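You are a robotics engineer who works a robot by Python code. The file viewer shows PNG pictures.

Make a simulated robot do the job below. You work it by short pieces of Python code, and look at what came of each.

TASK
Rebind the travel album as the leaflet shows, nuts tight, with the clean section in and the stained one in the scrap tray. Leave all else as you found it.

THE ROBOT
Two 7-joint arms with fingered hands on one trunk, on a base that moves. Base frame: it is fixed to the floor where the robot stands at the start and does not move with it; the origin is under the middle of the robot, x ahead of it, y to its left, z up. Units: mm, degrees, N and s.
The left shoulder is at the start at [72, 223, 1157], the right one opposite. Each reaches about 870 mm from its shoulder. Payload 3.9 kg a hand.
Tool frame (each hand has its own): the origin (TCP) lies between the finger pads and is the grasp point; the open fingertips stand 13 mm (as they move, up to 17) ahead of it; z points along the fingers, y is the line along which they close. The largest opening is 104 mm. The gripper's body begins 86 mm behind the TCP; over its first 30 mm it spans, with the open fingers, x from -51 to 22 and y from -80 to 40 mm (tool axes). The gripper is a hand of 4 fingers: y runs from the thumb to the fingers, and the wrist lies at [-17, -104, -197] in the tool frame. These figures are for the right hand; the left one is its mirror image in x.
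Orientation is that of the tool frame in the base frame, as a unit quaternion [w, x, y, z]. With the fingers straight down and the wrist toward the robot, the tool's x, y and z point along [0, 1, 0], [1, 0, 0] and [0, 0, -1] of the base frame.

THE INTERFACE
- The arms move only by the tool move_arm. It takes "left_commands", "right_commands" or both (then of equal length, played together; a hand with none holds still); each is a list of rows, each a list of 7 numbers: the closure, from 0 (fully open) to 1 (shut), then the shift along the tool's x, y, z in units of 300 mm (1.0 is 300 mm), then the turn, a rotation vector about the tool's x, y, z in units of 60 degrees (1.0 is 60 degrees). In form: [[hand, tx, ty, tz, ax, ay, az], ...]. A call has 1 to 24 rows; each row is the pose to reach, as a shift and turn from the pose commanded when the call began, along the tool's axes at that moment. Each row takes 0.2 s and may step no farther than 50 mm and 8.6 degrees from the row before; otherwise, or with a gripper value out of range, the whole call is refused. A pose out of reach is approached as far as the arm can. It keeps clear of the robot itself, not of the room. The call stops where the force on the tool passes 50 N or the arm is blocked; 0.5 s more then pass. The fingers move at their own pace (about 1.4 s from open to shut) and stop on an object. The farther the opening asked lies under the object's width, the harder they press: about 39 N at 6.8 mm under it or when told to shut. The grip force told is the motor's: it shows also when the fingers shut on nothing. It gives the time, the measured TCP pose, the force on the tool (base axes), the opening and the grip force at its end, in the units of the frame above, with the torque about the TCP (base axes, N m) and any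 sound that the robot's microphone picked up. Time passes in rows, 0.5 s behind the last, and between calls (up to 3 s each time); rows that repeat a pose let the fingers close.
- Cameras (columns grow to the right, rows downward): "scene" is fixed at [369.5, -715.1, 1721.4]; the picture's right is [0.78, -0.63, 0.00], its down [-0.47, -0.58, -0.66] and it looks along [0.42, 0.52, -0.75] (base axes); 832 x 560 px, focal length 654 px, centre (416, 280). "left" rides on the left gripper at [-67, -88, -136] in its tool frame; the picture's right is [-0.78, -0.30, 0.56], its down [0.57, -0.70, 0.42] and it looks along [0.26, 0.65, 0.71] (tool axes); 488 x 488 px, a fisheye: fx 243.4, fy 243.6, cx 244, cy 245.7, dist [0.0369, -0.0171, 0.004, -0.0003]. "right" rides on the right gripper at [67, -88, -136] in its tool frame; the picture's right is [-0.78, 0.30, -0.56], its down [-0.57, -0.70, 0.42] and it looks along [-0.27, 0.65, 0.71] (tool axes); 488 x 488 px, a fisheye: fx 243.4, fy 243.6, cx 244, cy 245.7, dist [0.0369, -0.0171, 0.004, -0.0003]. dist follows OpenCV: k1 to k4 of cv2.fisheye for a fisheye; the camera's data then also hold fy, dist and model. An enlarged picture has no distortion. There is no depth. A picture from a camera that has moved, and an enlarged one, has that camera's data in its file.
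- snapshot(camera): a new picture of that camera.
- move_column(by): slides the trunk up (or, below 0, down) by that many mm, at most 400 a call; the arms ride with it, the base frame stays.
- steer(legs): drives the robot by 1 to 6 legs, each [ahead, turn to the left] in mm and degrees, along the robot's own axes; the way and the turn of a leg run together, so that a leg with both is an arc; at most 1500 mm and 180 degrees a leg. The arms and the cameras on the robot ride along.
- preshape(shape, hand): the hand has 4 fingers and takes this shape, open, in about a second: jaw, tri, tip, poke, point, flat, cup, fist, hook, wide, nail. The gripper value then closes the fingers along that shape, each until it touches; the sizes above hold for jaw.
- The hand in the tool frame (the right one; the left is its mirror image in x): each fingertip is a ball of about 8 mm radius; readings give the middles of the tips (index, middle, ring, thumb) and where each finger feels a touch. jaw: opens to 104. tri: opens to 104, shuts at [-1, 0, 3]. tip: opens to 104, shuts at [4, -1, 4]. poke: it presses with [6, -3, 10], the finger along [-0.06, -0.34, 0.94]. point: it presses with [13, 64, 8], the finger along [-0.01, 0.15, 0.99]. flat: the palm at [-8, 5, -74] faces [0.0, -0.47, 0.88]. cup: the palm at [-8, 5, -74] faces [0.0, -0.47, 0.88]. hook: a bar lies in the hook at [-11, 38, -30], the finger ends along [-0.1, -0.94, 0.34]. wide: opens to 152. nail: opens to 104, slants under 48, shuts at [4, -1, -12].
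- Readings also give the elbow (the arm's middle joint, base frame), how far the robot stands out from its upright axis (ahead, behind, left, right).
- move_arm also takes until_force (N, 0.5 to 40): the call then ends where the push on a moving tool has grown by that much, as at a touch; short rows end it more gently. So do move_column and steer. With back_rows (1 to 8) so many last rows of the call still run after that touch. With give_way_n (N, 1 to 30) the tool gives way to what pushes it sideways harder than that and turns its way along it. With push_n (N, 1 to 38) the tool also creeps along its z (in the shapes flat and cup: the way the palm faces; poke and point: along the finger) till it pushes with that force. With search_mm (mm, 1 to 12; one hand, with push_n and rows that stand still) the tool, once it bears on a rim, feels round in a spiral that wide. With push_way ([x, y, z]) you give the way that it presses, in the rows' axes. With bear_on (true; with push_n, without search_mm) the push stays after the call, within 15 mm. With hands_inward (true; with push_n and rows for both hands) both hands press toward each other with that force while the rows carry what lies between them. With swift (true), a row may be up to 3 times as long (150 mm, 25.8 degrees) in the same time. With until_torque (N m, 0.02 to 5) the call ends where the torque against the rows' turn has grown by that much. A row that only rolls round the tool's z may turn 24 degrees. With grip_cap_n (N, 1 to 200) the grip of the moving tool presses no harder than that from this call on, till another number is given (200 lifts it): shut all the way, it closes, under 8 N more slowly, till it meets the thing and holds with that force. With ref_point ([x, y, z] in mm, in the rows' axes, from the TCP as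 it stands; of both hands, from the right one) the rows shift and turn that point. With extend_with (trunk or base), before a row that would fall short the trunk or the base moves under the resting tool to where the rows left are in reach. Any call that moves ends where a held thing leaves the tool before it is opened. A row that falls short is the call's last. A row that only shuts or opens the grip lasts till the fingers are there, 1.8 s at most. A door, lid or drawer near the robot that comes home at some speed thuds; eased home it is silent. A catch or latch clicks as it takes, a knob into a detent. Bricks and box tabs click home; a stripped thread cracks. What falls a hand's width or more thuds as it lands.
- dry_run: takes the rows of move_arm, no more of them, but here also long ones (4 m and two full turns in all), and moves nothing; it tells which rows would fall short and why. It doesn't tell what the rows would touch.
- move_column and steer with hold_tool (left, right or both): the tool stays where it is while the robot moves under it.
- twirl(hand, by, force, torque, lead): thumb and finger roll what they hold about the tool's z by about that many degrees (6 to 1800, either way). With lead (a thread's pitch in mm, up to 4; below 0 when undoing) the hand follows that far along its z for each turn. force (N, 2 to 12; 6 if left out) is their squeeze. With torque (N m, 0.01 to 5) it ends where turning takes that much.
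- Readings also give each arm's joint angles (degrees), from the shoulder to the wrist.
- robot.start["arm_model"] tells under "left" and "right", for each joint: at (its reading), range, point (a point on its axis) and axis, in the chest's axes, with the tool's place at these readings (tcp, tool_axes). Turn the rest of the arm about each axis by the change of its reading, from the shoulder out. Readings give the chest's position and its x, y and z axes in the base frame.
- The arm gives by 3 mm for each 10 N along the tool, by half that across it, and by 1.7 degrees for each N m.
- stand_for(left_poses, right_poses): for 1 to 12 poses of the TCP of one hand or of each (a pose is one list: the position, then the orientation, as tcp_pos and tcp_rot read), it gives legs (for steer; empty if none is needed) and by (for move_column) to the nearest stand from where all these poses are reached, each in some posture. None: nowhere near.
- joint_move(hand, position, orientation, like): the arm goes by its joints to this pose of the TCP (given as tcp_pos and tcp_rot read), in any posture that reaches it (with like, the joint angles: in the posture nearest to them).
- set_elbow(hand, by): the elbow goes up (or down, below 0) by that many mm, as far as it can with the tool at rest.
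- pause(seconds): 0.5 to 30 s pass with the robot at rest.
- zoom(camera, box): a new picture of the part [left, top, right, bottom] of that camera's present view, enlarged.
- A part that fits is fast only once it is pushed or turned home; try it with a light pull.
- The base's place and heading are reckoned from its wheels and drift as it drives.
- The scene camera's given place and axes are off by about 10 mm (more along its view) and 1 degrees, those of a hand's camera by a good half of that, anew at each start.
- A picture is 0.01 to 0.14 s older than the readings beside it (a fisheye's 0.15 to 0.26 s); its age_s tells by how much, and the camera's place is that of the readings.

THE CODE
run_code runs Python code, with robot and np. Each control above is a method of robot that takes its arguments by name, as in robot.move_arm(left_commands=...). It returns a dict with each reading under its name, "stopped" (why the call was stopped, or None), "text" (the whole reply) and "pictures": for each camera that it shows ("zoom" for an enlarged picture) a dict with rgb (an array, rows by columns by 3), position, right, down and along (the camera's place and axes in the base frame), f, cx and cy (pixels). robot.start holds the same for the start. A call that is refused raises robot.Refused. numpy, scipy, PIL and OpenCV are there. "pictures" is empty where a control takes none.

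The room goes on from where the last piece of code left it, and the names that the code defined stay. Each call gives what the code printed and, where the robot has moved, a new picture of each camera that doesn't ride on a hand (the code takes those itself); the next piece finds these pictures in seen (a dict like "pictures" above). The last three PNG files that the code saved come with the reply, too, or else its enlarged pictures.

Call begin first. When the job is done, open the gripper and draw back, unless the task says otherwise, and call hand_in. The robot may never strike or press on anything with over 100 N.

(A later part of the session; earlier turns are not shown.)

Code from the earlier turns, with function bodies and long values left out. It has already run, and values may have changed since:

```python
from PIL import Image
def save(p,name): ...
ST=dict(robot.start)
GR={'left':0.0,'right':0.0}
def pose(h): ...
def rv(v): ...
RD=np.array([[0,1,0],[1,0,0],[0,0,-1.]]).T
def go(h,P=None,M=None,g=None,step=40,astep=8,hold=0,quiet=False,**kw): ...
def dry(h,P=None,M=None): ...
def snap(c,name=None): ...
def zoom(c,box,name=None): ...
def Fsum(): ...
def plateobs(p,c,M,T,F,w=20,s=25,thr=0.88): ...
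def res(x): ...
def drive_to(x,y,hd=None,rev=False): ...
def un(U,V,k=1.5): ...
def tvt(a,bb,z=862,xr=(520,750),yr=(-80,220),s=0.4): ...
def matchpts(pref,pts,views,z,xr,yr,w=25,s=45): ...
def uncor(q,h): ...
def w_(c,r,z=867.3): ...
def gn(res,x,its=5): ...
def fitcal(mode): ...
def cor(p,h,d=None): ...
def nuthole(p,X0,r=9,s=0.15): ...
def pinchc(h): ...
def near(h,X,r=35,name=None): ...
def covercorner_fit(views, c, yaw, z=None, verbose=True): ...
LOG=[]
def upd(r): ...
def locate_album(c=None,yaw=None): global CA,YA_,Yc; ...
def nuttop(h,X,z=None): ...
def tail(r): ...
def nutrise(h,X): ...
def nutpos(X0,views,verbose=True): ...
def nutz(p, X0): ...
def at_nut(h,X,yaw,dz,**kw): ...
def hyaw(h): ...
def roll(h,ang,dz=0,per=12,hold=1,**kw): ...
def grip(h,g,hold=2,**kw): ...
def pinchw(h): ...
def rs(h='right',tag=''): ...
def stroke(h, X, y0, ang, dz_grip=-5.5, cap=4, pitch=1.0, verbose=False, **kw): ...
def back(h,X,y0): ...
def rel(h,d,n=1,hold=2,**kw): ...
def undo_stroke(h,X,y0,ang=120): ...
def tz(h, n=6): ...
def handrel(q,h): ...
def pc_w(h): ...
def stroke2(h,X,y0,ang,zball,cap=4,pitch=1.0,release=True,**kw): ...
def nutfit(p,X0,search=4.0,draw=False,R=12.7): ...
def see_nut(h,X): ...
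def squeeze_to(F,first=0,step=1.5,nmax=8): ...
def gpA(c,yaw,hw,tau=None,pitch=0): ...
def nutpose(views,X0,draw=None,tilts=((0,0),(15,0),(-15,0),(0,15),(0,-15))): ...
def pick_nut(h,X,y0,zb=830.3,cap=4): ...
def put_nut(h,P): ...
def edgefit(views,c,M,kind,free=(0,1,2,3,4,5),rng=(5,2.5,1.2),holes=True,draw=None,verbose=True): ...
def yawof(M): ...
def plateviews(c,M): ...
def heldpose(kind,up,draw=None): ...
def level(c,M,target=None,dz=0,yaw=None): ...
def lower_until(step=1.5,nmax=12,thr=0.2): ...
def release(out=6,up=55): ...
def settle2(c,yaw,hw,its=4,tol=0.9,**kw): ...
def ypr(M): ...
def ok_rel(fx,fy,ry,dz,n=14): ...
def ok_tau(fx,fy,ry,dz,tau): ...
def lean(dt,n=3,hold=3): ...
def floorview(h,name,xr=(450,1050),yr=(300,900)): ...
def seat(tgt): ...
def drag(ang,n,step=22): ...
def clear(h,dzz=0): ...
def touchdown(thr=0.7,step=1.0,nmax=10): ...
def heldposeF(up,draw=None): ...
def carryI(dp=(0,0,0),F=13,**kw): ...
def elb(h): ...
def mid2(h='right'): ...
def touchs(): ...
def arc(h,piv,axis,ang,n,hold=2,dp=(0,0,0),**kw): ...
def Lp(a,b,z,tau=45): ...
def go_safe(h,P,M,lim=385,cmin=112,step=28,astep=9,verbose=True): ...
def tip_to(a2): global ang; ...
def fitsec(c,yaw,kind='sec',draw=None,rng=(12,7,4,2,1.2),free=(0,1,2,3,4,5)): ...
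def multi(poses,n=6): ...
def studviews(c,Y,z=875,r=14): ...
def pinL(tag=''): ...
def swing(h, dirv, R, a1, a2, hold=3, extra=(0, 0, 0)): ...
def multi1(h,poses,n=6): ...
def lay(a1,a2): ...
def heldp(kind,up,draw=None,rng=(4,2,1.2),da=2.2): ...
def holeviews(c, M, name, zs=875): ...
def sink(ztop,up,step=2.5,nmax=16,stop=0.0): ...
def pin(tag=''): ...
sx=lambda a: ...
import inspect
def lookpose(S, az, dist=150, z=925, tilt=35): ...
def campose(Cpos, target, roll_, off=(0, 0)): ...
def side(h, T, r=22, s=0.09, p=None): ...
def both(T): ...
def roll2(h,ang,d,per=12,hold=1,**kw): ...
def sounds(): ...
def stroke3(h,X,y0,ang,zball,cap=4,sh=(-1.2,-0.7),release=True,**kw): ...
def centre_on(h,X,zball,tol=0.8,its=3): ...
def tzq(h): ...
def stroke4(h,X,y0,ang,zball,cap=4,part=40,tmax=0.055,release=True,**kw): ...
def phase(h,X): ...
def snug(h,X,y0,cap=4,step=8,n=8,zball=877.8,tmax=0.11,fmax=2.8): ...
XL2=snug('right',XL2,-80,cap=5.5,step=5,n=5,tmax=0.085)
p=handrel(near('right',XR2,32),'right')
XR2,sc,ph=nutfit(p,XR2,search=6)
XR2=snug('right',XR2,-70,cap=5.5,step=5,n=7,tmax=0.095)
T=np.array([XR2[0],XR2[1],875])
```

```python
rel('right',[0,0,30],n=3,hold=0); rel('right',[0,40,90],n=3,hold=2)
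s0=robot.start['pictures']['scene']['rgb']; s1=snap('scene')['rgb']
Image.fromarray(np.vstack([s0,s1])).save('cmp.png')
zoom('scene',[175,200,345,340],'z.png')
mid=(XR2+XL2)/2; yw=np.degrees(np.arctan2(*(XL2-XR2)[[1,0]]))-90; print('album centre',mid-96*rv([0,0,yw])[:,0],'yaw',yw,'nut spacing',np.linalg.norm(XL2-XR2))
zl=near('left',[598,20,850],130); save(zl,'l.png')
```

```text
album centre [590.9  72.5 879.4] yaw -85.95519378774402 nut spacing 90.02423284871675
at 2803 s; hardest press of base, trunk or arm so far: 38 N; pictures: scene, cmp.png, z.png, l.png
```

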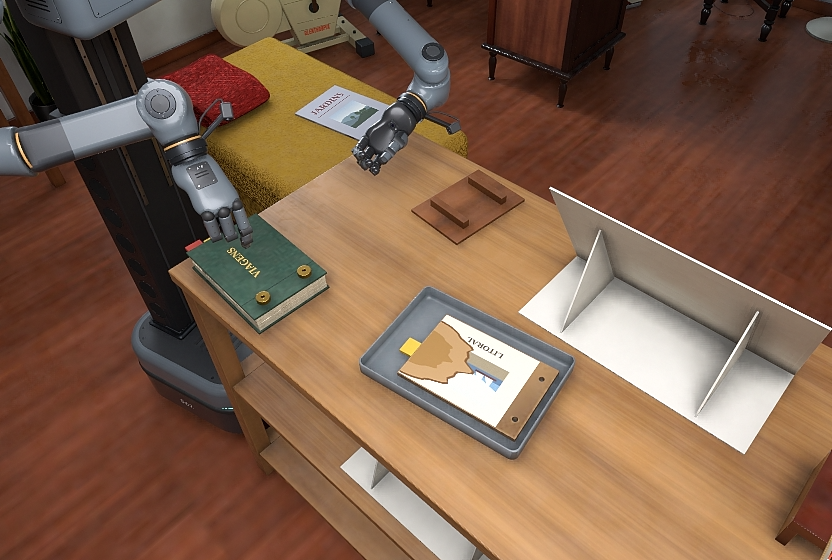

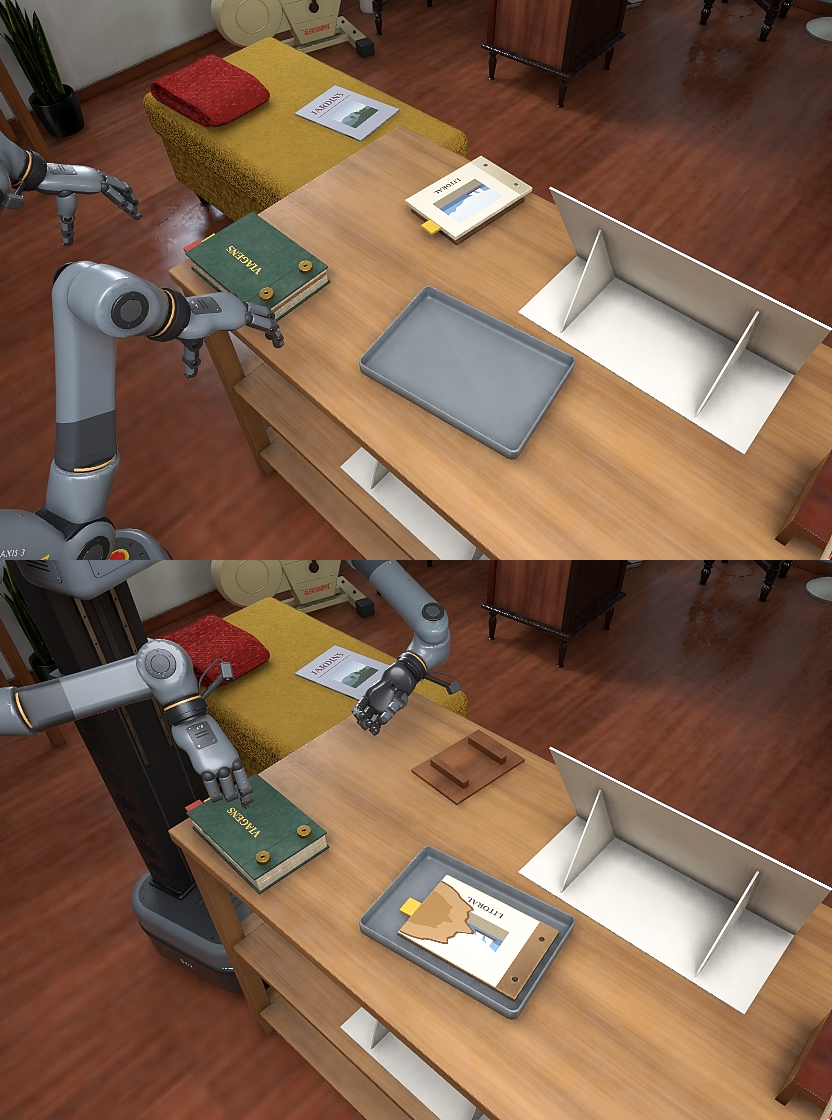

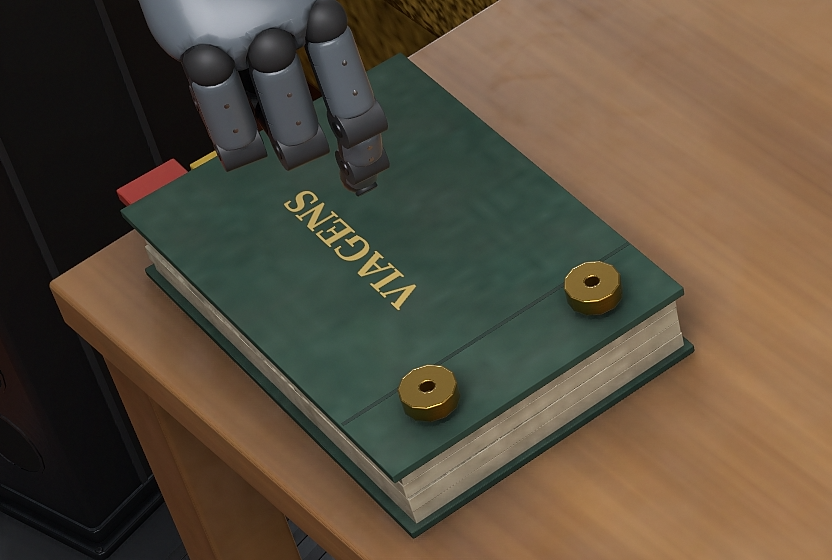

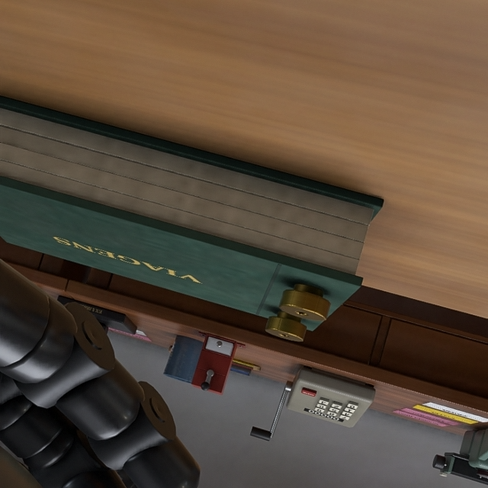

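```python
grip('left',0.0,hold=1); upd(robot.preshape(shape='jaw',hand='right')); GR['right']=0; grip('right',0.0,hold=1,grip_cap_n=200)
Mr=rv([0,0,-80])@RD
print(dry('right',[540,190,1030],Mr))
go('right',[540,190,1030],Mr,step=30,hold=2)
go('left',pose('left')[0]+[60,80,90],None,step=30,hold=2)
print(ST['right_elbow'],ST['left_elbow'])
zt=near('right',[583,195,845],75); save(zt,'t.png')
zoom('scene',[345,275,590,470],'tray.png');
```

```text
right hand would fall short: row 4, 5 (row 4: the arm would meet the robot's body; short by 11.0 mm and 1.0 degrees; the last pose is in reach with the trunk moved by 50.0 mm; with extend_with the robot looks for a place from which the rows are in reach)
right fingertips at the last pose, as now bent (base frame): [[561.0, 134.0, 1028.0], [539.0, 129.0, 1027.0], [515.0, 124.0, 1031.0], [529.0, 248.0, 1030.0]]
   !! right hand out of reach, approached as far as the arm can: row 5 (row 5: the arm would meet the robot's body; short by 16.0 mm and 1.0 degrees)
right t 2809.0 pos [ 540.3  142.5 1022.3] z [0.0, -0.0, -1.0] y [0.11, -0.99, 0.0] F [-0.1, -0.7, 0.2] T [-0.01, -0.01, 0.01] w 94.7 gf 0.0 stop None
left t 2810.7 pos [ 922.   112.6 1070.9] z [-0.75, -0.64, 0.17] y [-0.58, 0.51, -0.64] F [0.5, 0.7, 0.1] T [0.0, 0.05, -0.02] w 101.9 gf 0.0 stop None
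[335.7, 524.5, 1118.4] [1104.1, 519.3, 1251.3]
at 2811 s; hardest press of base, trunk or arm so far: 38 N; pictures: scene, t.png, tray.png
```

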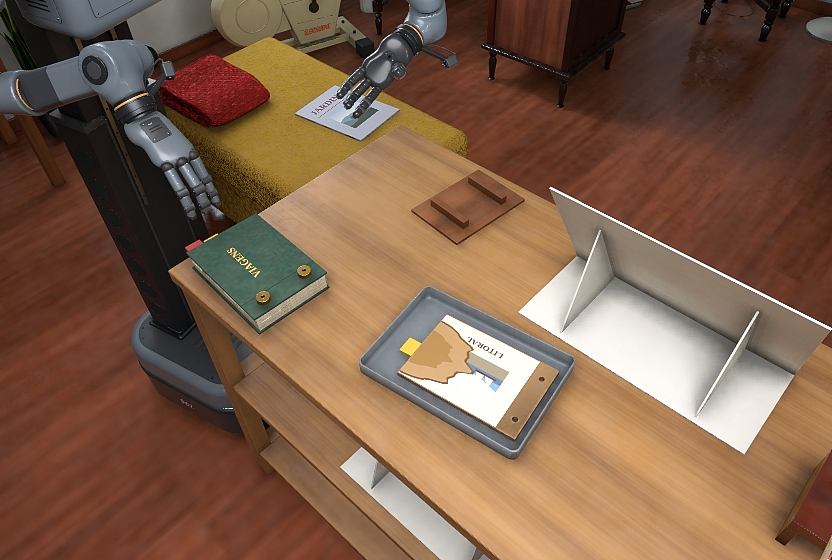

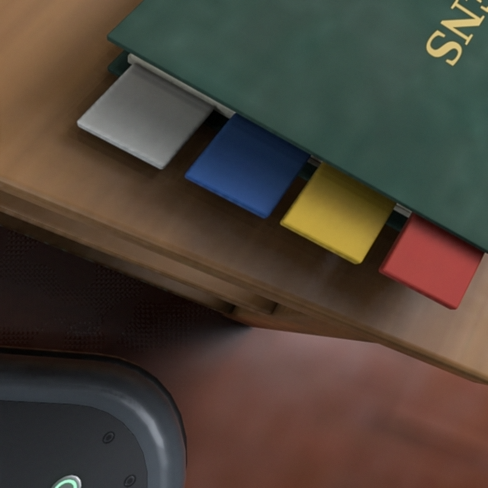

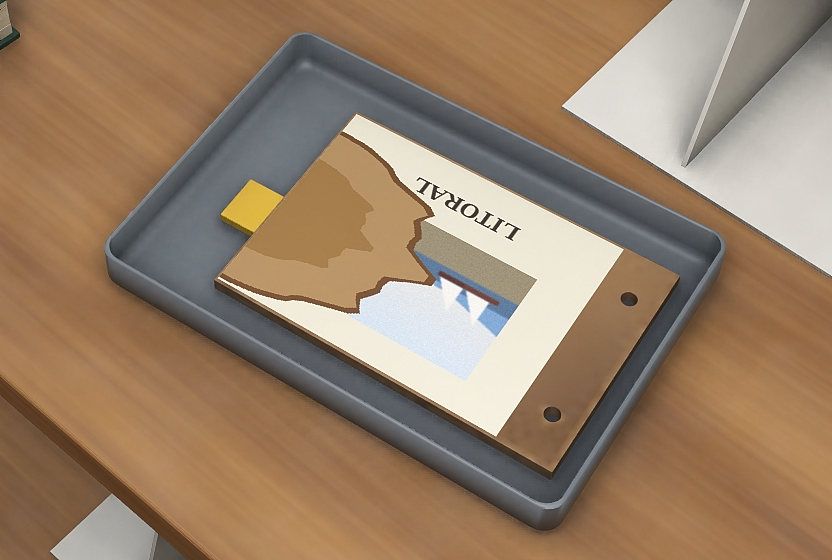

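Request:
hand_in()

```text
Handed in.
```

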